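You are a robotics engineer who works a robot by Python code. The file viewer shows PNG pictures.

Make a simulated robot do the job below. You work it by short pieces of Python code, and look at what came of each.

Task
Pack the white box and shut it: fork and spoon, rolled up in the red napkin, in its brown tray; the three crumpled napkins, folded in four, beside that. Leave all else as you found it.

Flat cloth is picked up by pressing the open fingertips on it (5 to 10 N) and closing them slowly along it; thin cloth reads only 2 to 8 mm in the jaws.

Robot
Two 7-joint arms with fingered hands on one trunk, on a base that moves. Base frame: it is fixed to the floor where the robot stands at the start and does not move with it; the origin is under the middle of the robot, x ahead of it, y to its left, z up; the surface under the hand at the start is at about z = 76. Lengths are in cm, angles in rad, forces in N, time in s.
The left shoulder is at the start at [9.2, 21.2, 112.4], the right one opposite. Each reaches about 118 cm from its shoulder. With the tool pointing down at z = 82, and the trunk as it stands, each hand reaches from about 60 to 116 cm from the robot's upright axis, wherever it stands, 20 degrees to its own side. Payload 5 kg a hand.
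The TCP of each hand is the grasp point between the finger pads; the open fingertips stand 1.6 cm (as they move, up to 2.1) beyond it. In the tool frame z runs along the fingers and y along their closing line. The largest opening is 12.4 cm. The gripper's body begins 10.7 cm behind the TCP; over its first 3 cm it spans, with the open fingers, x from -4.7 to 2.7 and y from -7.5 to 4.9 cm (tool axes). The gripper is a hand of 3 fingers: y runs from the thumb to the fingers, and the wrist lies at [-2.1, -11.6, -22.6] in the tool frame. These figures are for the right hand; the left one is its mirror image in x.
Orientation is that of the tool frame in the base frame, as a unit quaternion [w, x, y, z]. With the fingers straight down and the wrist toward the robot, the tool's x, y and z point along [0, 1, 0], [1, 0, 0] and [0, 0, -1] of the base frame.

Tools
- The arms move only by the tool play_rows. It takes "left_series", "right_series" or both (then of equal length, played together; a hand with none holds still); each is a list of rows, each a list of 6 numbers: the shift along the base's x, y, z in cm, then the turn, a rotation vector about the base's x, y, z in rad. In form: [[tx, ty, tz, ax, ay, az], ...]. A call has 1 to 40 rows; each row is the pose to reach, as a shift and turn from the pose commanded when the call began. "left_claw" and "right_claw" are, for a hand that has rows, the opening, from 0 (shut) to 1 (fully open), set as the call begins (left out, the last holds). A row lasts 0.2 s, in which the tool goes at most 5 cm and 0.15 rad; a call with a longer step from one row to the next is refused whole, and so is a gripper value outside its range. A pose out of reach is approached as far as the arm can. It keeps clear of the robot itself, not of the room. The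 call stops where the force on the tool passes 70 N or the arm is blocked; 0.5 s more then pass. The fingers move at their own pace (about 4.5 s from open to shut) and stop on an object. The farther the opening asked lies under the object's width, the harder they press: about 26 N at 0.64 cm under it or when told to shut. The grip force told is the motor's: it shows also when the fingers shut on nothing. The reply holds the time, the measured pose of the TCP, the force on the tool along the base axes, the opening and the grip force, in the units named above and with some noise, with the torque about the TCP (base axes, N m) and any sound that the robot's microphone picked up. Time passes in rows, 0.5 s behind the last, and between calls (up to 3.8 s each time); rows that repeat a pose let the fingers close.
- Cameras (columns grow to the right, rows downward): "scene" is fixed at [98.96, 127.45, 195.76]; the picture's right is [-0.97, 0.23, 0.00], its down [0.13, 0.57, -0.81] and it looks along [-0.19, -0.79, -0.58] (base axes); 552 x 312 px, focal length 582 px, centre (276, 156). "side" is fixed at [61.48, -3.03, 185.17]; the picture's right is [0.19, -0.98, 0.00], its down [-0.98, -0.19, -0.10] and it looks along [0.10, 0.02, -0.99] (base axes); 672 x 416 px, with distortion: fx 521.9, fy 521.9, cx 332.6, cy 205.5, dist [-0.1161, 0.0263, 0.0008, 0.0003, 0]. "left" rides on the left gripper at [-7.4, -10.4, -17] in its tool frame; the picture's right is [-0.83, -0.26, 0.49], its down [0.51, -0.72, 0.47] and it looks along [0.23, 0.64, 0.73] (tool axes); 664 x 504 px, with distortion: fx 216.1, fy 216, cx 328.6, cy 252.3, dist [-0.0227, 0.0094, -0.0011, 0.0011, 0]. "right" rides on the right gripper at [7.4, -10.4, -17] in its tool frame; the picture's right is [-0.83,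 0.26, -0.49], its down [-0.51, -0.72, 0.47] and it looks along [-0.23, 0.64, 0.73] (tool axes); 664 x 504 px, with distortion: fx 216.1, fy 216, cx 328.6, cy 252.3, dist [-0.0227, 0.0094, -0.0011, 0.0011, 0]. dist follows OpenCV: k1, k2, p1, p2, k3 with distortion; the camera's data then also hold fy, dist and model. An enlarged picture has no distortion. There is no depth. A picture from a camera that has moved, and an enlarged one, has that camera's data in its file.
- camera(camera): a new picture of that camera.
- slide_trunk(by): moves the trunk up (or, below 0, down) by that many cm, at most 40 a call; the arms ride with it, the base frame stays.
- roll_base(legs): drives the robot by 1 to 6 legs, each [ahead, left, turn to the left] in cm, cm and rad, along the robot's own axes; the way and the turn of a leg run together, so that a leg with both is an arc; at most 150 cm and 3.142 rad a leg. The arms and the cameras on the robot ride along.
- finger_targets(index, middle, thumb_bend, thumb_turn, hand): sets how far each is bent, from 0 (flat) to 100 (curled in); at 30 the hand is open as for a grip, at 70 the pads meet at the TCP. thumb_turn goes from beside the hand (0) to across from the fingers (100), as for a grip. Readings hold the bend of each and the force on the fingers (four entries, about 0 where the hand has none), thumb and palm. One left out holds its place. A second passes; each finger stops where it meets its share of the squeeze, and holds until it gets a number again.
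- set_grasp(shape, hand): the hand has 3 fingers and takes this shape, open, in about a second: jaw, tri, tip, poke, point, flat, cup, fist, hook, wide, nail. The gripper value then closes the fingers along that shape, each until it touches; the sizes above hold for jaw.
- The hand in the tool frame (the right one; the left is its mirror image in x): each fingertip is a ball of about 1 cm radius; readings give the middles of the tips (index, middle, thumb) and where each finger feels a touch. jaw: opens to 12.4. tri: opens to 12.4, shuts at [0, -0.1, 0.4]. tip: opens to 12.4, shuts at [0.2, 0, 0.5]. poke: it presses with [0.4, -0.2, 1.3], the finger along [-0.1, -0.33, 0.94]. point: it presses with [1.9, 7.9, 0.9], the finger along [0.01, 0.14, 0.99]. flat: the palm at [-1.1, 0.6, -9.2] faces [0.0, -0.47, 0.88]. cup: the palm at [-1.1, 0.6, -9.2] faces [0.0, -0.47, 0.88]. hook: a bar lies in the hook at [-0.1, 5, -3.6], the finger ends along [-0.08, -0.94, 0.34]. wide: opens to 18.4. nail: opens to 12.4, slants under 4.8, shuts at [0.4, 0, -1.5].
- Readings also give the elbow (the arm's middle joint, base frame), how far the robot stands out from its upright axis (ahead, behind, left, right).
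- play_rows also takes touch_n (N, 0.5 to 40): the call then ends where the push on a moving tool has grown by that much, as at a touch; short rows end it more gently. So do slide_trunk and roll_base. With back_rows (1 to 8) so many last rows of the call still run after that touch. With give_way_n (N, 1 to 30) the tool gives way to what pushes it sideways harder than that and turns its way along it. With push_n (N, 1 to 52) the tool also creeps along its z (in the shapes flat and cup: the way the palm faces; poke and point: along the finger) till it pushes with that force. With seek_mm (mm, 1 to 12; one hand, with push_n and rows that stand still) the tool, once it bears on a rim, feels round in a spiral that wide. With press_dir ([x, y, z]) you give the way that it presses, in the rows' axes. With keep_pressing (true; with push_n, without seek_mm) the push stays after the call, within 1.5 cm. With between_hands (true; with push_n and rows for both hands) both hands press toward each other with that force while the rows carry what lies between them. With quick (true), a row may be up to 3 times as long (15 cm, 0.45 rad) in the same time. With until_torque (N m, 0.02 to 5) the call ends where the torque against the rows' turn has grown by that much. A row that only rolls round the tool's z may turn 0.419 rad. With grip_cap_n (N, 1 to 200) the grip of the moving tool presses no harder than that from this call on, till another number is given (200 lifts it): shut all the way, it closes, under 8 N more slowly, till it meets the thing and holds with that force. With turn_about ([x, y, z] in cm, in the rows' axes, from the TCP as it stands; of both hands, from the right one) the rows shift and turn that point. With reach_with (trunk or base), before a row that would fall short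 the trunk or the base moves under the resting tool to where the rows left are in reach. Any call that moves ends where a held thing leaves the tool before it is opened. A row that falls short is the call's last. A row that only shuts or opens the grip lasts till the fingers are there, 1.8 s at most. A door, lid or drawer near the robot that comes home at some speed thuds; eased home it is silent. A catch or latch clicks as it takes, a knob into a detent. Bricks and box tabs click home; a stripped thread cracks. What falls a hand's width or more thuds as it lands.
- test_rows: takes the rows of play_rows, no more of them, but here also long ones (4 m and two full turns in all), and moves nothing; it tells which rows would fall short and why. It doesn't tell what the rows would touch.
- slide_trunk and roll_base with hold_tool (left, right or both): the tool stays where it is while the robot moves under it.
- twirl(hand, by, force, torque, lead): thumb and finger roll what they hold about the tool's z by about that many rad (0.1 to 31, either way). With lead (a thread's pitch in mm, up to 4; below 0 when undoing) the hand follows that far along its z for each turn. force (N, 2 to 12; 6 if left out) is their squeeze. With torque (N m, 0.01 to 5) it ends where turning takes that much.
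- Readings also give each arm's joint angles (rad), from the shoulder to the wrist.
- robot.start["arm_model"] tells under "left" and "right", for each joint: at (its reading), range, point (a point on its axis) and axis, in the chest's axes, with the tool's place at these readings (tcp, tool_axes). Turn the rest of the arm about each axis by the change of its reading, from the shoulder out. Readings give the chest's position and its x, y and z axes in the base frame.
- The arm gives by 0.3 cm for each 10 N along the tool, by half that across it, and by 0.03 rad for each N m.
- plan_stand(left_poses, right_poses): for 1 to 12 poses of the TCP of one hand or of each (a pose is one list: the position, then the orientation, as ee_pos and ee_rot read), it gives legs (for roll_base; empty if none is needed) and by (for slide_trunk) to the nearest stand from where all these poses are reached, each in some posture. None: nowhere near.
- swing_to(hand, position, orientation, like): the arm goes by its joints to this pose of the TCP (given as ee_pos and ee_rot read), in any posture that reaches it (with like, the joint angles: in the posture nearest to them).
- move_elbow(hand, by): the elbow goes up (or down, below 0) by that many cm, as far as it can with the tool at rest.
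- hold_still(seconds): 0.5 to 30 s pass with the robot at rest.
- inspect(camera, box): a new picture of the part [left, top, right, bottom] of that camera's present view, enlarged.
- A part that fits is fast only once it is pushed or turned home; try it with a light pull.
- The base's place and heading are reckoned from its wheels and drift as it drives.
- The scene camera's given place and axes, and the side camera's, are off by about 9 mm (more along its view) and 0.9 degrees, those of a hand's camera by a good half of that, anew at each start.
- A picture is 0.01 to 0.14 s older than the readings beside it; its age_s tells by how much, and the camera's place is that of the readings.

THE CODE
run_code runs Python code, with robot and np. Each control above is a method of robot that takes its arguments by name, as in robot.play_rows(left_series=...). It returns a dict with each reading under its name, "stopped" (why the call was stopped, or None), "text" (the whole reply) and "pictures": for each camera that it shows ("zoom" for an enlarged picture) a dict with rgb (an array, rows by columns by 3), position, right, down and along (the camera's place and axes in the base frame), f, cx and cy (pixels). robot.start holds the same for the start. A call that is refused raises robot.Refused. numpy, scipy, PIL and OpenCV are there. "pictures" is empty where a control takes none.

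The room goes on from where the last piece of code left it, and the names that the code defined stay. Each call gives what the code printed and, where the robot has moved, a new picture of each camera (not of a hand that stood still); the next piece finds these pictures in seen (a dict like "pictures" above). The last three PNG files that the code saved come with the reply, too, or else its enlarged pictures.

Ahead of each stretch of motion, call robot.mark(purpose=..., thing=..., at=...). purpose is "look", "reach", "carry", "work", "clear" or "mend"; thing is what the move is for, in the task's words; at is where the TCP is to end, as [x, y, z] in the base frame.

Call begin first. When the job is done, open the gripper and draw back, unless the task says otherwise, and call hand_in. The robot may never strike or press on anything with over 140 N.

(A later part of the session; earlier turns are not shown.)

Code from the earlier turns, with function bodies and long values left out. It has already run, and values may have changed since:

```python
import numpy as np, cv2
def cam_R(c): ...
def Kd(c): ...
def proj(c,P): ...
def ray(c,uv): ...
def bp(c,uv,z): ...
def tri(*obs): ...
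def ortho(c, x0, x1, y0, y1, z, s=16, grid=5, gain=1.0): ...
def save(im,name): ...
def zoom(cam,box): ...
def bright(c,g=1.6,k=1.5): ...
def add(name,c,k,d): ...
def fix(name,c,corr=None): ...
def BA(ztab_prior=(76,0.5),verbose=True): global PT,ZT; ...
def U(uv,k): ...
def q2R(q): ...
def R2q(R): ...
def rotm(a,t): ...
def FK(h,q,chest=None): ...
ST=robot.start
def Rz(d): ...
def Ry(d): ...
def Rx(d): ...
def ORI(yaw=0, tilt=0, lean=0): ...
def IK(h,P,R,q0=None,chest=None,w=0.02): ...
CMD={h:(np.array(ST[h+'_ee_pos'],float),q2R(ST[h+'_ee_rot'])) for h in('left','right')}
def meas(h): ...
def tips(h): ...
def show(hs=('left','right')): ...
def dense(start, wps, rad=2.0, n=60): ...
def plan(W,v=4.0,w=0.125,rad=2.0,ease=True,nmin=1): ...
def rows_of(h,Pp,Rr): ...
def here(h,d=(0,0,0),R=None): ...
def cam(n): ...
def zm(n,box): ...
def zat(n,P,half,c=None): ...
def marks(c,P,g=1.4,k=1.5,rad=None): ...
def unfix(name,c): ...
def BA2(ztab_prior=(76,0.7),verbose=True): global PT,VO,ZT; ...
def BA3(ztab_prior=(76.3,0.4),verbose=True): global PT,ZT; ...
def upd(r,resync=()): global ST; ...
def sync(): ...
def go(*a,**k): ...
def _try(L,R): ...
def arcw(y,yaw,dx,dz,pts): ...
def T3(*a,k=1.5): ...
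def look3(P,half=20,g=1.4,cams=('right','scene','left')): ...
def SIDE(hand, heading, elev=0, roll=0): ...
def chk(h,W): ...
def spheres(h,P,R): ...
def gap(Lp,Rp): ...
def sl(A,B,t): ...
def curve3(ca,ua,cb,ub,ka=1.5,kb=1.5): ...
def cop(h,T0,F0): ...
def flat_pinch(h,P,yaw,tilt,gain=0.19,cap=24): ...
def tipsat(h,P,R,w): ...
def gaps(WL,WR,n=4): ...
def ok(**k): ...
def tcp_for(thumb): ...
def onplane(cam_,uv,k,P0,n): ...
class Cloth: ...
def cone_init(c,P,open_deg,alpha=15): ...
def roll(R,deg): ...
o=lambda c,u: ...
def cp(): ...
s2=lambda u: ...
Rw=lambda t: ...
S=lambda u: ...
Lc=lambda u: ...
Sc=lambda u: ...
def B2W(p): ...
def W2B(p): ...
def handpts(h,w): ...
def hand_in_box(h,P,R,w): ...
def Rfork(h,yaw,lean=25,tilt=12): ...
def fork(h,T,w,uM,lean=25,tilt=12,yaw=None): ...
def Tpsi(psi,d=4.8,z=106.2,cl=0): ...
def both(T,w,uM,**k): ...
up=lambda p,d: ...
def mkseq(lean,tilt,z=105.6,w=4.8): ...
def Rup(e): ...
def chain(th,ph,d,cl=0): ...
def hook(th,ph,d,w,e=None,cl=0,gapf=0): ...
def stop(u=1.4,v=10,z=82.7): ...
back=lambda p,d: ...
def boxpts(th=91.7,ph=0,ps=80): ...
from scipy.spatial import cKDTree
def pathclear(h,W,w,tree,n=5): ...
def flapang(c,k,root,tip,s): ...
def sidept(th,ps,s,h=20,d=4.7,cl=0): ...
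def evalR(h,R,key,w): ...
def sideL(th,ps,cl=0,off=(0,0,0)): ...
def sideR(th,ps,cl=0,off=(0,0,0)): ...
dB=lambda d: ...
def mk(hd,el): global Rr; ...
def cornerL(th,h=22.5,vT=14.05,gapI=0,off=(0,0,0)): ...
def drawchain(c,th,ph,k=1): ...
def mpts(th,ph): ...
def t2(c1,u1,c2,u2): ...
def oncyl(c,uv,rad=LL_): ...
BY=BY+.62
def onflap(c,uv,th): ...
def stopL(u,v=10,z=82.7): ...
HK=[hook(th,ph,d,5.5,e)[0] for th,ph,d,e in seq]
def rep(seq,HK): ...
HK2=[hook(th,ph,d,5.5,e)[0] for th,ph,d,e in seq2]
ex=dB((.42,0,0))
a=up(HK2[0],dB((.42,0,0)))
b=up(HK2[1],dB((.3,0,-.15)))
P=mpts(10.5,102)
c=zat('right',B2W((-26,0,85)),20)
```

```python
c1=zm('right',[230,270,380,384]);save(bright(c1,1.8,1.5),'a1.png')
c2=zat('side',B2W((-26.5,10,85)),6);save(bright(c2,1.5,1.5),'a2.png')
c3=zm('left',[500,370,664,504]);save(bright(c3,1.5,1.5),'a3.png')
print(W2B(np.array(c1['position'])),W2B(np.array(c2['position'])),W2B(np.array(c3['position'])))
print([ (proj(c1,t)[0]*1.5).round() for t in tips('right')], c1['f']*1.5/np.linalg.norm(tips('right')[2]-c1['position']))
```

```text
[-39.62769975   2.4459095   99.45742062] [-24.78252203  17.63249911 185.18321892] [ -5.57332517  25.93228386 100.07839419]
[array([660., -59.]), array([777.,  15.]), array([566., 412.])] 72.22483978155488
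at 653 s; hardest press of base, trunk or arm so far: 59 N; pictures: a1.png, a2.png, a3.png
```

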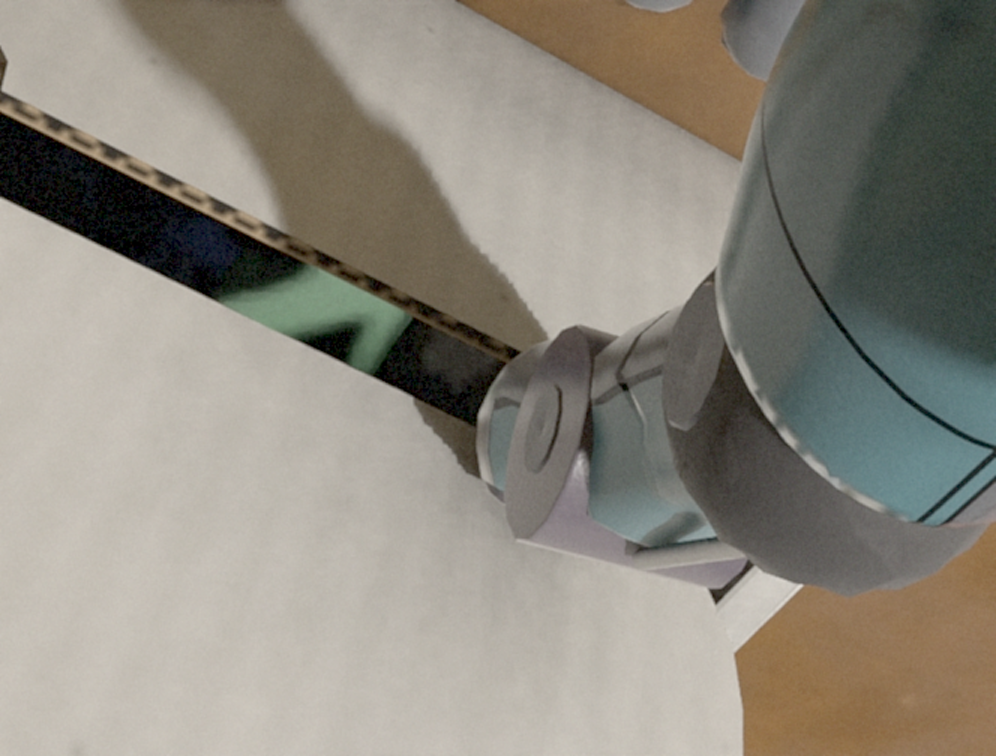

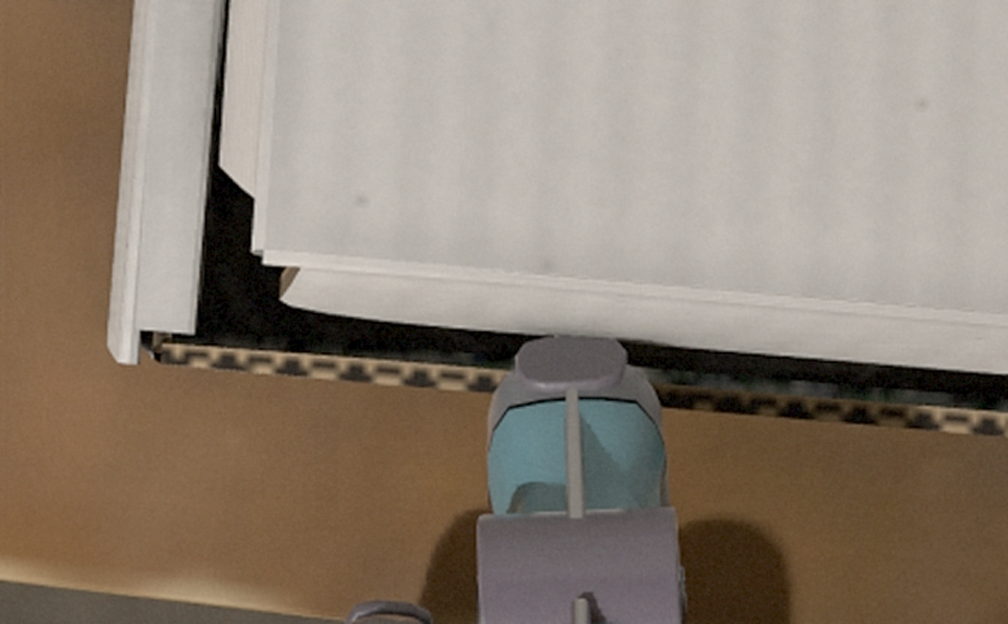

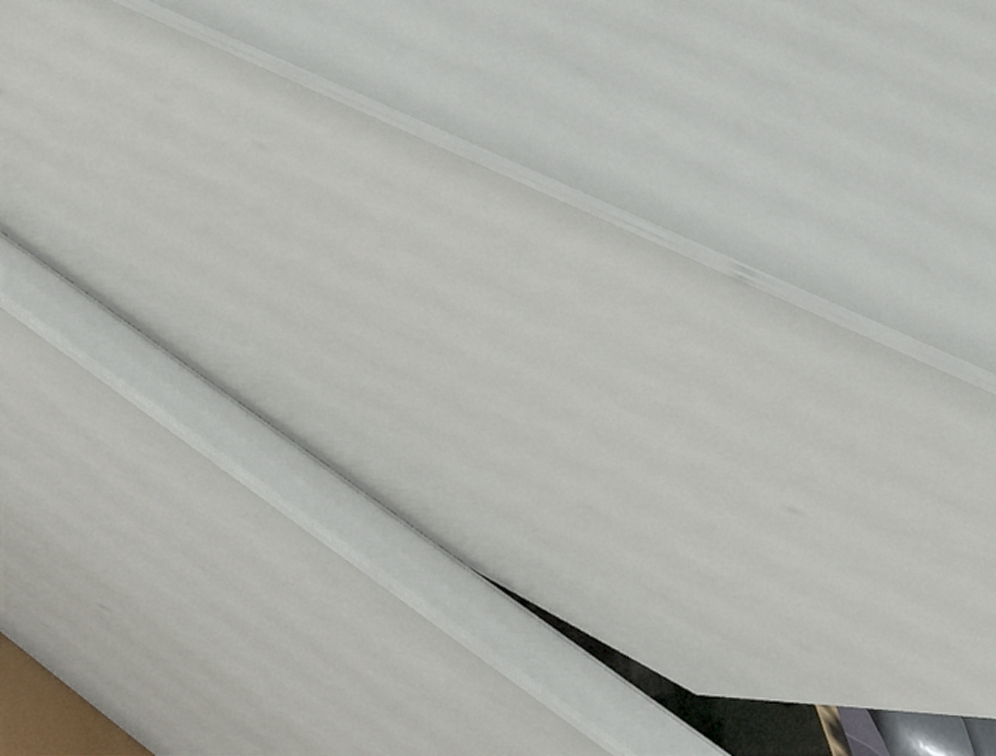

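```python
print(ST['left_fingertips'],ST['left_bend'],[W2B(t).round(2) for t in tips('left')],ST['left_joint angles'])
from scipy.spatial.transform import Rotation as Rot
def swingL(hd,pt,lean,tp,I0,du=0):
    # orientation (box frame) with thumb->index direction of heading hd, pitch pt (thumb higher), lean about it; fingers stay on the back wall
    I,M,T=[np.array(x,float) for x in tp];d=(I-T)/np.linalg.norm(I-T)
    zt=np.array([0,0,1.]);zt=zt-(zt@d)*d;zt/=np.linalg.norm(zt);A=np.c_[d,zt,np.cross(d,zt)]
    Q=Rz(hd)@Ry(pt)@Rx(-lean);D=Q@[1.,0,0];Z=Q@[0,0,-1.];Rb=np.c_[D,Z,np.cross(D,Z)]@A.T
    P=np.array(I0)-Rb@I;P[0]+=max(0,I0[0]-(P+Rb@M)[0])+du
    return B2W(P),Rz(BY)@Rb
tp=[ST['left_fingertips'][0],ST['left_fingertips'][1],[0,-9.3,-.9]]
Pc,Rc=CMD['left'];I0=W2B(Pc+Rc@np.array(tp[0]));print(I0)
d=Rz(-BY)@Rc@(np.array(tp[0])-tp[2]);print(d,np.degrees(np.arctan2(d[1],d[0])),np.degrees(np.arcsin(-d[2]/np.linalg.norm(d))))
for lean in (45,-45):
    p=swingL(-40,0,lean,tp,I0);print(lean,np.degrees(Rot.from_matrix(p[1]@Rc.T).magnitude()))
for lean in (35,45,55):
    W=[swingL(hd,pt,lean,tp,I0) for hd,pt in ((-36,15),(-28,29),(-17,33),(-10,31),(-10,25),(-10,19))]
    print('lean',lean,[W2B(p+R@np.array(tp[2])).round(1).tolist() for p,R in W]);ok(L=W);chk('left',W)
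print([ (j['range']) for j in robot.start['arm_model']['left']['joints']] if 'joints' in robot.start['arm_model']['left'] else robot.start['arm_model']['left'].keys())
```

```text
[[-0.91, 4.38, 0.36], [1.5, 4.48, 0.5], [0.0, -4.58, 0.34]] [48.0, 47.0, 48.0, 100.0] [array([ 0.79, 10.51, 82.78]), array([ 1.9 , 11.67, 80.98]), array([-5.6 , 16.83, 82.2 ])] [1.981, 0.14, -2.344, 0.96, 0.333, 0.548, 2.349]
[ 0.79522714 10.47083019 82.84142136]
[  9.42762735 -10.03078724  -0.24748737] -46.775450622229435 1.0299778766668073
45 6.855236559609175
-45 90.0273437266271
lean 35 [[-10.0, 18.3, 86.4], [-9.8, 16.1, 89.5], [-10.0, 13.8, 90.3], [-10.4, 12.5, 89.9], [-11.2, 12.6, 88.7], [-11.8, 12.7, 87.3]]
11 rows: left hand would fall short: row 5, 6, 7, 8, 9, 10, 11 (row 5: joint 3, 7 at its end (1 is at the shoulder); short by 0.6 cm and 0.122 rad; another posture of the arm reaches the last pose; with reach_with the robot looks for a place from which the rows are in reach)
left [84.2 -4.7 83.6] [ 2.17  0.01 -2.57  1.08  0.13  0.39  2.89] 0.0 [[54.0, 31.0, 131.0], [83.0, 11.0, 103.0]]
left [84.2 -5.3 84.7] [ 2.15  0.01 -2.57  1.04  0.15  0.51  3.  ] 5.62 [[55.0, 32.0, 130.0], [84.0, 12.0, 103.0]]
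left [84.3 -6.  84.9] [ 2.19  0.05 -2.57  1.21  0.35  0.29  3.  ] 8.41 [[54.0, 34.0, 131.0], [80.0, 13.0, 102.0]]
left [84.3 -6.5 84.8] [ 2.22  0.05 -2.57  1.32  0.48  0.09  3.  ] 7.8 [[54.0, 33.0, 133.0], [77.0, 11.0, 102.0]]
left [84.  -6.5 84.4] [ 2.23  0.04 -2.57  1.34  0.45  0.02  3.  ] 5.69 [[54.0, 33.0, 133.0], [76.0, 10.0, 102.0]]
left [83.7 -6.5 83.9] [ 2.2   0.06 -2.43  1.29  1.76 -0.25  1.57] 0.0 [[54.0, 33.0, 132.0], [77.0, 7.0, 104.0]]
lean 45 [[-10.0, 18.3, 86.4], [-9.8, 16.1, 89.5], [-9.7, 13.8, 90.3], [-10.1, 12.5, 89.9], [-11.0, 12.6, 88.7], [-11.7, 12.7, 87.3]]
11 rows: left hand would fall short: row 5, 6, 7, 8, 9, 10 (row 5: joint 3, 7 at its end (1 is at the shoulder); short by 0.3 cm and 0.07 rad; another posture of the arm reaches the last pose; with reach_with the robot looks for a place from which the rows are in reach)
left [84.2 -4.7 83.5] [ 2.12  0.04 -2.56  1.05  0.4   0.46  2.71] 0.0 [[55.0, 33.0, 128.0], [84.0, 14.0, 101.0]]
left [84.2 -5.4 84.6] [ 2.14  0.03 -2.57  1.06  0.3   0.49  3.  ] 3.6 [[55.0, 33.0, 129.0], [84.0, 14.0, 102.0]]
left [84.5 -6.1 84.9] [ 2.18  0.06 -2.57  1.21  0.48  0.28  3.  ] 5.69 [[54.0, 34.0, 131.0], [80.0, 13.0, 101.0]]
left [84.5 -6.5 84.7] [ 2.21  0.05 -2.57  1.29  0.59  0.13  3.  ] 4.59 [[54.0, 34.0, 132.0], [77.0, 12.0, 101.0]]
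left [84.1 -6.5 84.3] [ 2.21  0.04 -2.57  1.3   0.56  0.07  3.  ] 2.28 [[54.0, 33.0, 132.0], [77.0, 11.0, 102.0]]
left [83.8 -6.5 83.8] [ 2.22  0.03 -2.57  1.31  0.52  0.01  3.  ] 0.05 [[54.0, 32.0, 133.0], [76.0, 10.0, 102.0]]
lean 55 [[-10.0, 18.3, 86.4], [-9.5, 16.1, 89.5], [-9.5, 13.8, 90.3], [-10.0, 12.5, 89.9], [-10.8, 12.6, 88.7], [-11.5, 12.7, 87.3]]
11 rows: left hand would fall short: row 6, 7, 8, 9 (row 6: joint 3, 7 at its end (1 is at the shoulder); short by 0.3 cm and 0.07 rad; another posture of the arm reaches the last pose; with reach_with the robot looks for a place from which the rows are in reach)
left [84.1 -4.8 83.5] [ 2.04  0.1  -2.46  1.01  0.44  0.53  2.69] 0.0 [[55.0, 36.0, 124.0], [84.0, 16.0, 98.0]]
left [84.4 -5.4 84.5] [ 2.11  0.05 -2.57  1.04  0.43  0.52  3.  ] 1.67 [[55.0, 33.0, 128.0], [84.0, 15.0, 100.0]]
left [84.7 -6.1 84.8] [ 2.16  0.07 -2.57  1.19  0.61  0.32  3.  ] 3.06 [[55.0, 34.0, 130.0], [80.0, 14.0, 100.0]]
left [84.6 -6.6 84.7] [ 2.18  0.06 -2.57  1.25  0.71  0.18  3.  ] 1.53 [[54.0, 34.0, 131.0], [78.0, 13.0, 100.0]]
left [84.3 -6.6 84.2] [ 2.16  0.09 -2.51  1.27  0.67  0.1   2.93] 0.0 [[54.0, 35.0, 130.0], [78.0, 12.0, 100.0]]
left [83.9 -6.6 83.8] [ 2.08  0.19 -2.33  1.32  0.53 -0.05  2.84] 0.0 [[54.0, 39.0, 126.0], [76.0, 12.0, 99.0]]
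dict_keys(['at', 'range', 'point', 'axis', 'slides', 'tcp', 'tool_axes'])
at 653 s; hardest press of base, trunk or arm so far: 59 N; pictures: scene, side
```

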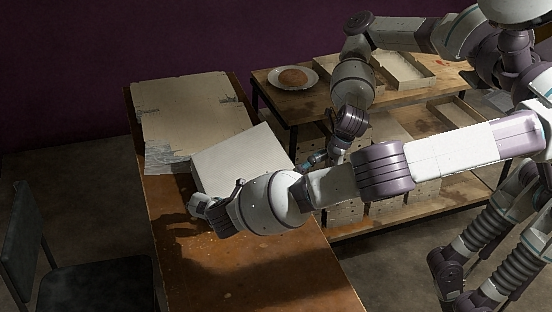

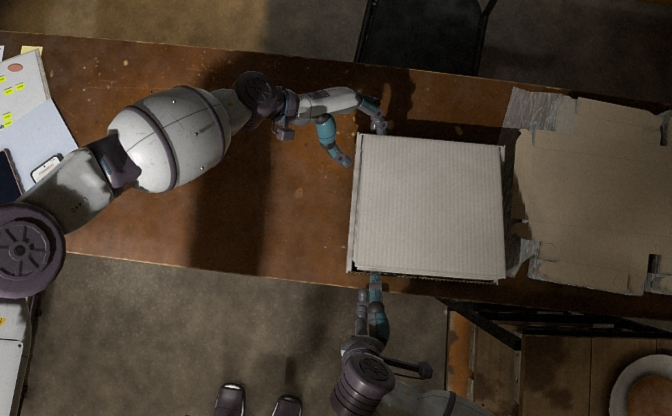

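```python
def hb(P,R,tp):
    hp=handpts('left',7);out={k:(W2B(P+R@p),r) for k,(p,r) in hp.items() if k not in('T','Tip','Tm')}
    T=np.array(tp[2]);out['T']=(W2B(P+R@T),1.0);out['Tip']=(W2B(P+R@(T+[0,-.3,-2.6])),1.35);out['Tm']=(W2B(P+R@((T+[0,-.3,-2.6]+np.array([0,-6,-9.5]))/2)),1.6)
    return out
tr=cKDTree(boxpts(17,102,88))
for lean in (58,65,72):
    W=[swingL(hd,pt,ln,tp,I0) for hd,pt,ln in ((-40,13,50),(-31,26,lean),(-19,29,lean),(-8,28.5,lean),(-8,24,lean),(-8,18,lean))]
    print('lean',lean,[W2B(p+R@np.array(tp[2])).round(1).tolist() for p,R in W]);ok(L=W);chk('left',W)
    for p in W:
        H=hb(*p,tp);print('   ',sorted([(round(float(tr.query(c)[0]-r-.17),1),k) for k,(c,r) in H.items()])[:5],min((round(c[2]-r,1),k) for k,(c,r) in H.items()))
```

```text
lean 58 [[-9.5, 19.1, 85.9], [-9.6, 16.8, 88.9], [-10.0, 14.4, 89.5], [-10.3, 12.2, 89.4], [-10.9, 12.2, 88.4], [-11.6, 12.3, 87.1]]
11 rows: every row is in reach
left [84.3 -4.5 83.4] [ 2.05  0.08 -2.48  0.97  0.38  0.56  2.65] 0.0 [[55.0, 35.0, 125.0], [85.0, 16.0, 99.0]]
left [84.3 -5.2 84.3] [ 2.09  0.04 -2.57  0.98  0.44  0.59  2.98] 0.0 [[55.0, 33.0, 126.0], [85.0, 15.0, 99.0]]
left [84.4 -6.  84.5] [ 2.14  0.06 -2.57  1.15  0.59  0.35  3.  ] 0.69 [[55.0, 34.0, 129.0], [81.0, 14.0, 100.0]]
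left [84.5 -6.8 84.5] [ 2.16  0.08 -2.51  1.26  0.7   0.12  3.  ] 0.0 [[54.0, 35.0, 130.0], [78.0, 12.0, 100.0]]
left [84.3 -6.8 84.1] [ 2.1   0.16 -2.38  1.3   0.61  0.    2.91] 0.0 [[54.0, 38.0, 127.0], [76.0, 12.0, 99.0]]
left [84.  -6.8 83.7] [ 2.    0.25 -2.21  1.35  0.45 -0.13  2.84] 0.0 [[54.0, 42.0, 123.0], [75.0, 12.0, 98.0]]
    [(-0.5, 'I'), (0.1, 'M'), (0.7, 'Id'), (1.8, 'Md'), (2.1, 'Ip')] (np.float64(79.9), 'M')
    [(-0.5, 'M'), (-0.3, 'I'), (1.0, 'Id'), (1.3, 'Md'), (2.4, 'Ip')] (np.float64(79.7), 'Md')
    [(-0.5, 'M'), (0.1, 'I'), (1.2, 'Id'), (1.2, 'Md'), (1.2, 'T')] (np.float64(79.7), 'Md')
    [(-0.5, 'M'), (0.4, 'I'), (0.7, 'T'), (1.0, 'Md'), (1.3, 'Id')] (np.float64(79.7), 'Md')
    [(-0.5, 'M'), (-0.3, 'T'), (0.3, 'I'), (1.0, 'Md'), (1.0, 'Tip')] (np.float64(79.7), 'Md')
    [(-0.5, 'M'), (-0.4, 'T'), (-0.1, 'Tip'), (0.1, 'I'), (0.9, 'Id')] (np.float64(79.8), 'M')
lean 65 [[-9.5, 19.1, 85.9], [-9.4, 16.8, 88.9], [-9.8, 14.4, 89.5], [-10.2, 12.2, 89.4], [-10.8, 12.2, 88.4], [-11.6, 12.3, 87.1]]
12 rows: every row is in reach
left [84.3 -4.5 83.4] [ 2.05  0.08 -2.48  0.97  0.38  0.56  2.65] 0.0 [[55.0, 35.0, 125.0], [85.0, 16.0, 99.0]]
left [84.5 -5.2 84.3] [ 2.04  0.08 -2.51  0.98  0.52  0.6   2.94] 0.0 [[55.0, 35.0, 124.0], [85.0, 17.0, 97.0]]
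left [84.6 -6.  84.5] [ 2.09  0.12 -2.48  1.14  0.6   0.35  3.  ] 0.0 [[55.0, 36.0, 127.0], [81.0, 15.0, 98.0]]
left [84.6 -6.8 84.5] [ 2.05  0.2  -2.32  1.28  0.61  0.05  2.98] 0.0 [[54.0, 40.0, 125.0], [77.0, 13.0, 98.0]]
left [84.3 -6.8 84.1] [ 1.98  0.26 -2.19  1.31  0.51 -0.04  2.9 ] 0.0 [[54.0, 42.0, 122.0], [76.0, 13.0, 97.0]]
left [84.  -6.8 83.7] [ 1.86  0.32 -2.03  1.35  0.36 -0.14  2.83] 0.0 [[52.0, 45.0, 117.0], [74.0, 13.0, 95.0]]
    [(-0.5, 'I'), (0.1, 'M'), (0.7, 'Id'), (1.8, 'Md'), (2.1, 'Ip')] (np.float64(79.9), 'M')
    [(-0.5, 'M'), (-0.1, 'I'), (1.1, 'Id'), (1.3, 'Md'), (2.5, 'Ip')] (np.float64(79.5), 'Md')
    [(-0.5, 'M'), (0.3, 'I'), (1.1, 'Md'), (1.2, 'T'), (1.3, 'Id')] (np.float64(79.4), 'Md')
    [(-0.5, 'M'), (0.5, 'I'), (0.8, 'T'), (0.9, 'Md'), (1.3, 'Id')] (np.float64(79.5), 'Md')
    [(-0.5, 'M'), (-0.3, 'T'), (0.4, 'I'), (0.9, 'Tip'), (1.0, 'Md')] (np.float64(79.5), 'Md')
    [(-0.5, 'M'), (-0.4, 'T'), (-0.1, 'Tip'), (0.2, 'I'), (0.9, 'Id')] (np.float64(79.5), 'Md')
lean 72 [[-9.5, 19.1, 85.9], [-9.2, 16.8, 88.9], [-9.7, 14.4, 89.5], [-10.1, 12.2, 89.4], [-10.8, 12.2, 88.4], [-11.5, 12.3, 87.1]]
12 rows: every row is in reach
left [84.3 -4.5 83.4] [ 2.05  0.08 -2.48  0.97  0.38  0.56  2.65] 0.0 [[55.0, 35.0, 125.0], [85.0, 16.0, 99.0]]
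left [84.6 -5.3 84.2] [ 2.    0.11 -2.48  0.97  0.62  0.62  2.89] 0.0 [[54.0, 36.0, 123.0], [84.0, 18.0, 95.0]]
left [84.7 -6.1 84.5] [ 2.03  0.17 -2.4   1.16  0.71  0.34  2.88] 0.0 [[54.0, 39.0, 124.0], [80.0, 16.0, 96.0]]
left [84.7 -6.9 84.4] [ 1.92  0.29 -2.13  1.3   0.65 -0.    2.83] 0.0 [[53.0, 44.0, 120.0], [76.0, 14.0, 96.0]]
left [84.4 -6.9 84.1] [ 1.83  0.33 -1.99  1.32  0.54 -0.07  2.76] 0.0 [[52.0, 46.0, 116.0], [75.0, 14.0, 95.0]]
left [84.1 -6.9 83.6] [ 1.7   0.37 -1.82  1.34  0.38 -0.13  2.69] 0.0 [[50.0, 47.0, 111.0], [73.0, 14.0, 93.0]]
    [(-0.5, 'I'), (0.1, 'M'), (0.7, 'Id'), (1.8, 'Md'), (2.1, 'Ip')] (np.float64(79.9), 'M')
    [(-0.5, 'M'), (0.1, 'I'), (1.2, 'Md'), (1.3, 'Id'), (2.6, 'Ip')] (np.float64(79.2), 'Md')
    [(-0.5, 'M'), (0.4, 'I'), (1.1, 'Md'), (1.3, 'T'), (1.4, 'Id')] (np.float64(79.2), 'Md')
    [(-0.5, 'M'), (0.6, 'I'), (0.8, 'Md'), (0.8, 'T'), (1.3, 'Id')] (np.float64(79.2), 'Md')
    [(-0.5, 'M'), (-0.3, 'T'), (0.4, 'I'), (0.7, 'Tip'), (0.9, 'Md')] (np.float64(79.2), 'Md')
    [(-0.5, 'M'), (-0.4, 'T'), (-0.1, 'Tip'), (0.2, 'I'), (0.9, 'Id')] (np.float64(79.3), 'Md')
at 653 s; hardest press of base, trunk or arm so far: 59 N; pictures: scene, side
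```

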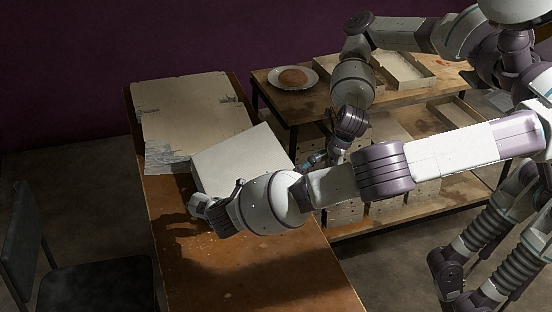

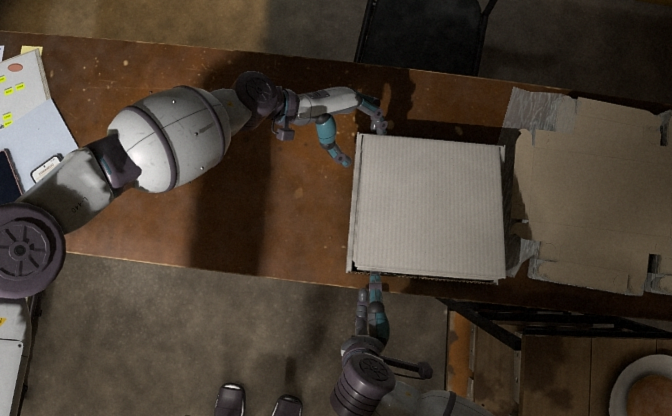

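```python
robot.mark(purpose="reach",thing="lid of the white box",at=[84.7,-6.7,84.1])
r=upd(robot.finger_targets(thumb_bend=18,hand='left'))
print(ST['left_fingertips'],ST['left_bend'],ST['left_finger forces'],ST['right_finger forces'])
tp=[[-.8,4.45,.45],[1.5,4.48,.5],ST['left_fingertips'][2]]
def rollpath(keys,tp,pose0,n=3,du=0):
    I,M,T=[np.array(x,float) for x in tp]
    Rs_=[pose0[1]]+[swingL(*k,tp,I0)[1] for k in keys]
    P=W2B(pose0[0]);R=Rz(-BY)@pose0[1];u0=min((P+R@I)[0],(P+R@M)[0]);out=[];N=(len(Rs_)-1)*12;j=0
    for a,b in zip(Rs_[:-1],Rs_[1:]):
        for i in range(1,13):
            Rn=Rz(-BY)@sl(a,b,i/12);j+=1
            F=I if (R@I)[0]<(R@M)[0] else M
            c=P+R@F+[-1,0,0];loc=R.T@(c-P);P=c-Rn@loc;R=Rn
            P[0]+=u0+du*j/N-min((P+R@I)[0],(P+R@M)[0])
            if i%(12//n)==0: out.append((B2W(P.copy()),Rz(BY)@R))
    return out
keys=[(-40,14,52),(-30,27,68),(-17,30,72),(-3,29.5,72)]
W=rollpath(keys,tp,CMD['left'],2,du=-.05)
for p in W:
    H=hb(*p,tp);print([W2B(p[0]+p[1]@np.array(t)).round(1).tolist() for t in tp],sorted([(round(float(tr.query(c)[0]-r-.17),1),k) for k,(c,r) in H.items()])[:5])
ok(L=W);chk('left',W[1::2])
```

```text
[[-0.91, 4.38, 0.36], [1.5, 4.48, 0.5], [0.54, -8.17, -0.3]] [48.0, 47.0, 14.0, 100.0] [2.7, 0.1, 0.1, 0.0, 0.0, 0.0] [0.0, 0.0, 0.1, 0.0, 2.2, 0.0]
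[[0.9, 10.5, 82.6], [1.6, 11.8, 80.8], [-8.4, 19.2, 83.9]] [(-0.4, 'I'), (0.3, 'M'), (0.7, 'Id'), (2.0, 'Ip'), (2.0, 'Md')]
[[0.8, 10.6, 82.4], [1.2, 12.0, 80.7], [-8.6, 18.5, 85.5]] [(-0.5, 'I'), (-0.0, 'M'), (0.8, 'Id'), (1.7, 'Md'), (2.2, 'Ip')]
[[1.0, 10.7, 82.3], [0.8, 12.1, 80.4], [-8.9, 17.5, 86.6]] [(-0.4, 'M'), (-0.3, 'I'), (0.9, 'Id'), (1.4, 'Md'), (2.4, 'Ip')]
[[1.4, 11.0, 82.1], [0.8, 12.3, 80.3], [-8.4, 16.6, 87.9]] [(-0.5, 'M'), (0.2, 'I'), (1.3, 'Id'), (1.3, 'Md'), (2.3, 'T')]
[[1.7, 11.2, 82.0], [0.8, 12.4, 80.2], [-8.6, 15.7, 88.1]] [(-0.5, 'M'), (0.4, 'I'), (1.2, 'Md'), (1.5, 'Id'), (1.5, 'T')]
[[1.9, 11.5, 82.0], [0.8, 12.5, 80.2], [-8.7, 14.7, 88.3]] [(-0.5, 'M'), (0.6, 'I'), (0.8, 'T'), (1.0, 'Md'), (1.5, 'Id')]
[[2.0, 11.8, 82.0], [0.8, 12.6, 80.2], [-8.9, 13.7, 88.3]] [(-0.5, 'M'), (0.1, 'T'), (0.7, 'I'), (0.9, 'Md'), (1.5, 'Id')]
[[2.0, 12.0, 82.0], [0.8, 12.8, 80.2], [-9.0, 12.6, 88.3]] [(-0.5, 'M'), (0.0, 'T'), (0.7, 'Md'), (0.8, 'I'), (1.2, 'Tip')]
12 rows: every row is in reach
left [84.3 -4.4 83.4] [ 2.05  0.05 -2.52  0.91  0.38  0.64  2.74] 0.0 [[55.0, 33.0, 125.0], [86.0, 16.0, 99.0]]
left [84.7 -4.7 83.9] [ 2.03  0.06 -2.55  0.93  0.57  0.66  3.  ] 0.0 [[55.0, 34.0, 124.0], [85.0, 17.0, 96.0]]
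left [84.8 -5.1 84. ] [ 2.04  0.16 -2.44  1.14  0.69  0.37  2.99] 0.0 [[54.0, 38.0, 124.0], [80.0, 17.0, 96.0]]
left [84.8 -5.5 84. ] [ 1.93  0.31 -2.13  1.33  0.6  -0.04  2.96] 0.0 [[53.0, 45.0, 120.0], [75.0, 15.0, 96.0]]
at 654 s; hardest press of base, trunk or arm so far: 59 N; pictures: scene, left, side
```

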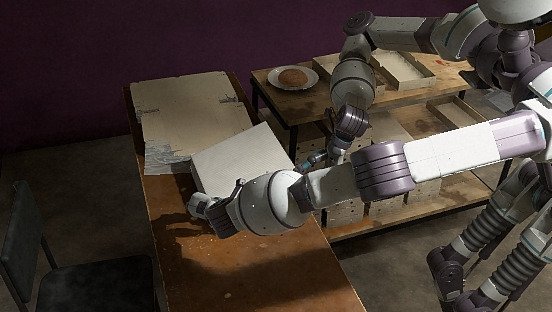

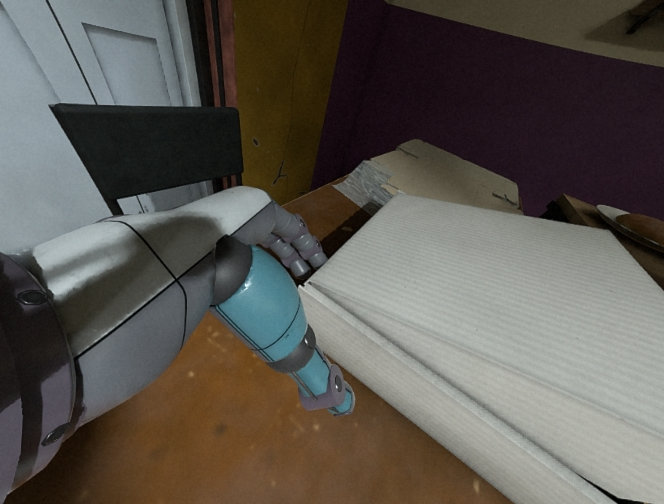

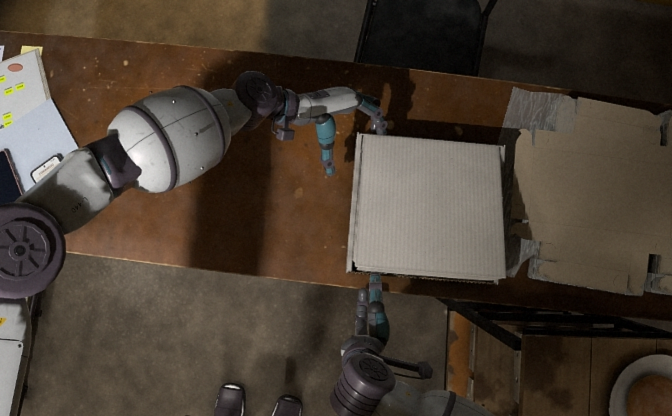

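```python
keys=[(-40,13,53),(-30,25,69),(-17,28.5,73),(-2,28.5,73)]
W=rollpath(keys,tp,CMD['left'],2,du=-.08)
W=[up(p,dB((0,-.55*(i+1)/8,min(1,(i+1)/6)*1.0))) for i,p in enumerate(W)]
for p in W:
    H=hb(*p,tp);print([W2B(p[0]+p[1]@np.array(t)).round(1).tolist() for t in tp],sorted([(round(float(tr.query(c)[0]-r-.17),1),k) for k,(c,r) in H.items()])[:5])
if ok(L=W):
    robot.mark(purpose="reach",thing="lid of the white box",at=[float(x) for x in W[-1][0]])
    r=go(L=W,v=1.0,w=0.06,rad=0.2,hold=1)
    print(ST['left_finger forces'],ST['right_finger forces'],ST['left_contact_force'],ST['right_contact_force'],[W2B(t).round(2) for t in tips('left')],ST['left_joint angles'])
    P=mpts(17,102)
    c=zat('side',B2W((-15,2,84.35)),26);CS=c;save(marks(c,P),'a1.png')
    c=zat('side',B2W((-26,0,84.35)),17);save(bright(c,1.4,1.5),'a2.png')
    c=zat('left',B2W((-8,12,86)),12);save(bright(c,1.5,1.4),'a3.png')
```

```text
[[0.8, 10.4, 82.7], [1.6, 11.8, 81.0], [-8.4, 19.1, 83.9]] [(-0.5, 'I'), (0.3, 'M'), (0.7, 'Id'), (2.0, 'Md'), (2.1, 'Ip')]
[[0.8, 10.4, 82.7], [1.2, 11.9, 81.0], [-8.7, 18.4, 85.6]] [(-0.5, 'I'), (-0.1, 'M'), (0.7, 'Id'), (1.7, 'Md'), (2.2, 'Ip')]
[[0.9, 10.5, 82.8], [0.8, 11.9, 80.9], [-9.0, 17.4, 86.8]] [(-0.5, 'M'), (-0.4, 'I'), (0.9, 'Id'), (1.3, 'Md'), (2.3, 'Ip')]
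[[1.4, 10.7, 82.8], [0.8, 11.9, 80.9], [-8.6, 16.5, 88.1]] [(-0.5, 'M'), (0.1, 'I'), (1.3, 'Id'), (1.3, 'Md'), (2.2, 'T')]
[[1.6, 10.9, 82.9], [0.8, 12.0, 81.0], [-8.8, 15.4, 88.6]] [(-0.5, 'M'), (0.3, 'I'), (1.2, 'Md'), (1.4, 'Id'), (1.5, 'T')]
[[1.8, 11.1, 83.0], [0.8, 12.0, 81.2], [-8.9, 14.4, 89.1]] [(-0.5, 'M'), (0.5, 'I'), (1.0, 'Md'), (1.1, 'T'), (1.5, 'Id')]
[[1.9, 11.3, 83.0], [0.8, 12.1, 81.2], [-9.1, 13.1, 89.1]] [(-0.5, 'M'), (0.7, 'I'), (0.7, 'T'), (0.9, 'Md'), (1.4, 'Id')]
[[2.0, 11.5, 83.0], [0.8, 12.2, 81.2], [-9.2, 11.9, 89.1]] [(-0.5, 'M'), (0.7, 'I'), (0.7, 'Md'), (0.7, 'T'), (1.4, 'Id')]
12 rows: every row is in reach
t 659.5 stopped None
left P [84.77, -6.14, 84.93] cmd [84.77 -6.13 84.93] rerr [ 0.001  0.002 -0.007] F [3.4, -1.1, 1.1] w 11.07 g 1.5 ff [0.0, 2.8, 0.0, 0.0, 0.0, 0.0] el [52.22, 45.79, 117.81]
  > left joints allow a turn about the tool's z of: [1.92, -0.175]
  > hardest press of base, trunk or arm so far: 59 N
  > stops so far: 1
[0.0, 2.8, 0.0, 0.0, 0.0, 0.0] [0.0, 0.0, 0.0, 0.0, 2.2, 0.0] [3.4, -1.1, 1.1] [-1.9, -0.5, 0.5] [array([ 1.71, 11.46, 83.27]), array([ 0.95, 12.11, 81.09]), array([-9.27, 11.99, 89.15])] [1.873, 0.339, -2.021, 1.349, 0.777, -0.113, 2.71]
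at 660 s; hardest press of base, trunk or arm so far: 59 N; pictures: scene, left, side, a1.png, a2.png, a3.png
```

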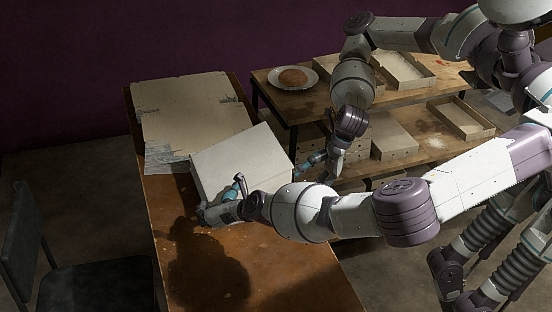

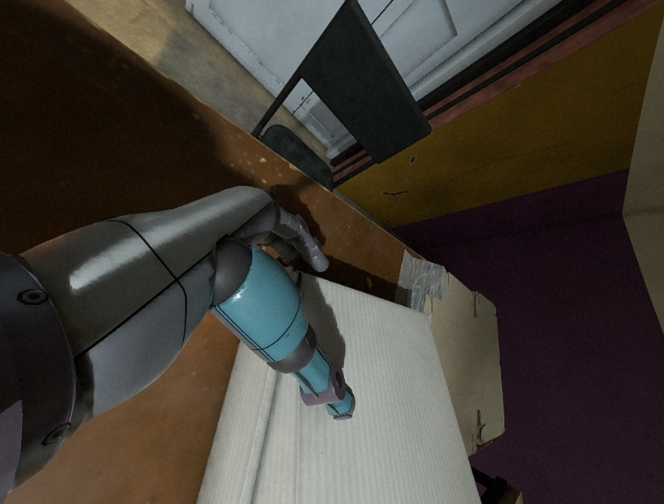

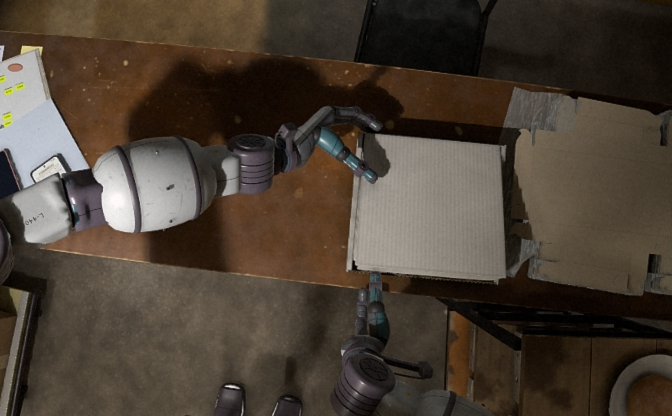

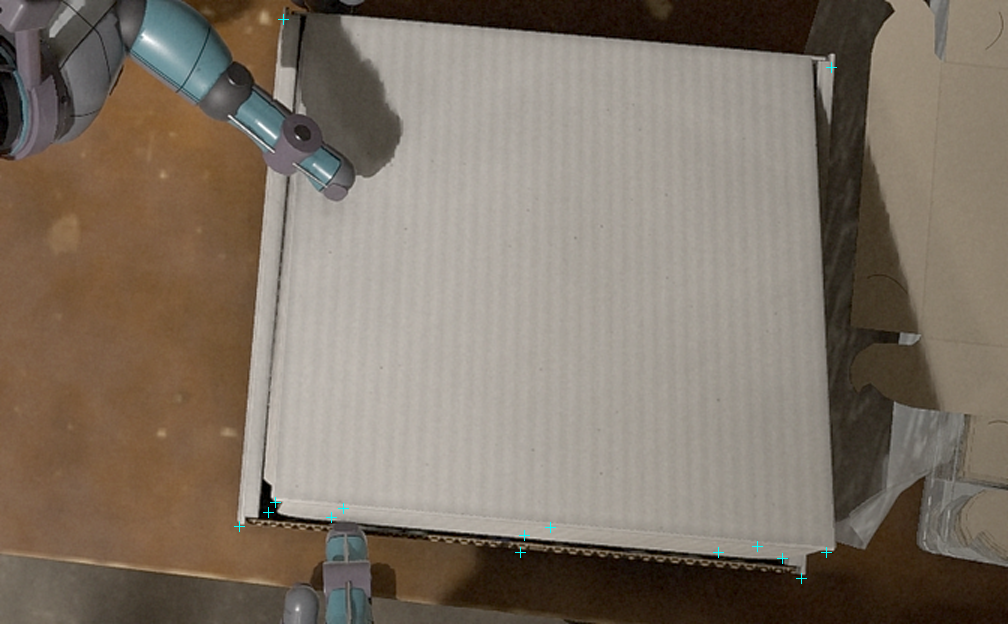

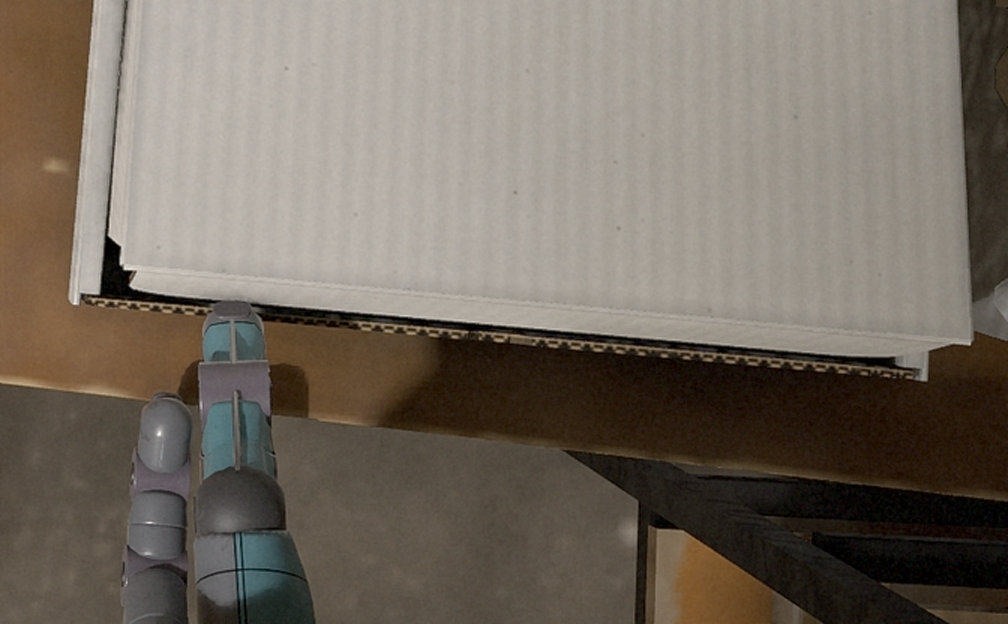

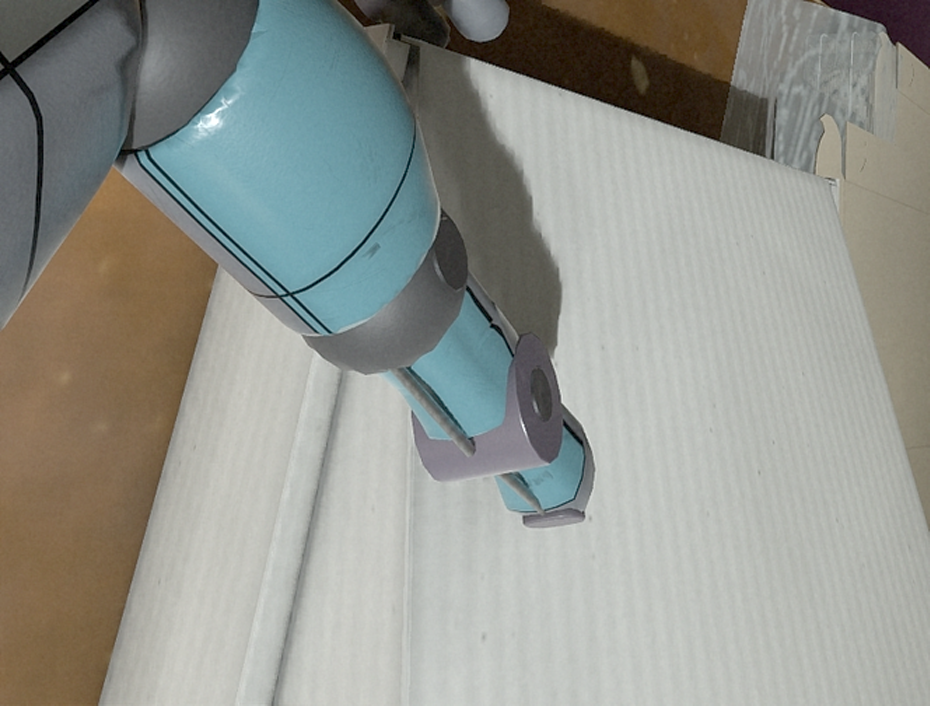

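```python
a=here('left',dB((-.05,0,-.7)),CMD['left'][1]);b=here('left',dB((-.15,0,-2.15)),CMD['left'][1])
ra=here('right',dB((.22,0,0)),CMD['right'][1]);rb=here('right',dB((.1,0,0)),CMD['right'][1])
H=hb(*b,tp);print(sorted((round(c[2]-r,1),k) for k,(c,r) in H.items())[:4])
robot.mark(purpose="work",thing="lid of the white box",at=[float(x) for x in b[0]])
r=go(L=[a,b],R=[ra,rb],v=0.4,rad=0.2,hold=1,touch_n=15)
print(ST['left_finger forces'],ST['right_finger forces'],ST['left_contact_force'],ST['right_contact_force'],[W2B(t).round(2) for t in tips('left')])
P=mpts(12,100)
c=zat('side',B2W((-15,2,84.35)),26);CS=c;save(marks(c,P),'a1.png')
c=zat('right',B2W((-26,0,85)),20);CR3=c;save(marks(c,P,1.7),'a2.png')
c=zat('scene',B2W((-14,5,85)),24);save(marks(c,P,1.4,1.8),'a3.png')
```

```text
[(np.float64(77.3), 'Md'), (np.float64(77.6), 'Mp'), (np.float64(77.9), 'M'), (np.float64(79.7), 'Id')]
t 661.6 stopped None
left P [84.72, -6.12, 83.15] cmd [84.65 -6.13 83.03] rerr [-0.002  0.006 -0.008] F [4.6, -0.6, 7.3] w 10.72 g 4.5 ff [0.0, 4.2, 0.0, 0.0, 4.7, 0.0] el [51.71, 45.79, 115.48]
right P [57.94, -11.94, 82.62] cmd [ 57.95 -11.92  82.61] rerr [ 0.004 -0.006 -0.002] F [-2.4, -0.9, -0.5] w 5.28 g 0.0 ff [0.1, 0.0, 0.1, 0.0, 2.8, 0.0] el [25.9, -51.3, 112.6]
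  > left joints allow a turn about the tool's z of: [1.92, -0.175]
  > right joints allow a turn about the tool's z of: [3.491, -1.745]
  > hardest press of base, trunk or arm so far: 59 N
  > stops so far: 1
[0.0, 4.2, 0.0, 0.0, 4.7, 0.0] [0.1, 0.0, 0.1, 0.0, 2.8, 0.0] [4.6, -0.6, 7.3] [-2.4, -0.9, -0.5] [array([ 1.65, 11.48, 81.48]), array([ 1.01, 12.15, 79.27]), array([-8.97, 11.79, 87.38])]
at 662 s; hardest press of base, trunk or arm so far: 59 N; pictures: scene, left, side, a1.png, a2.png, a3.png
```

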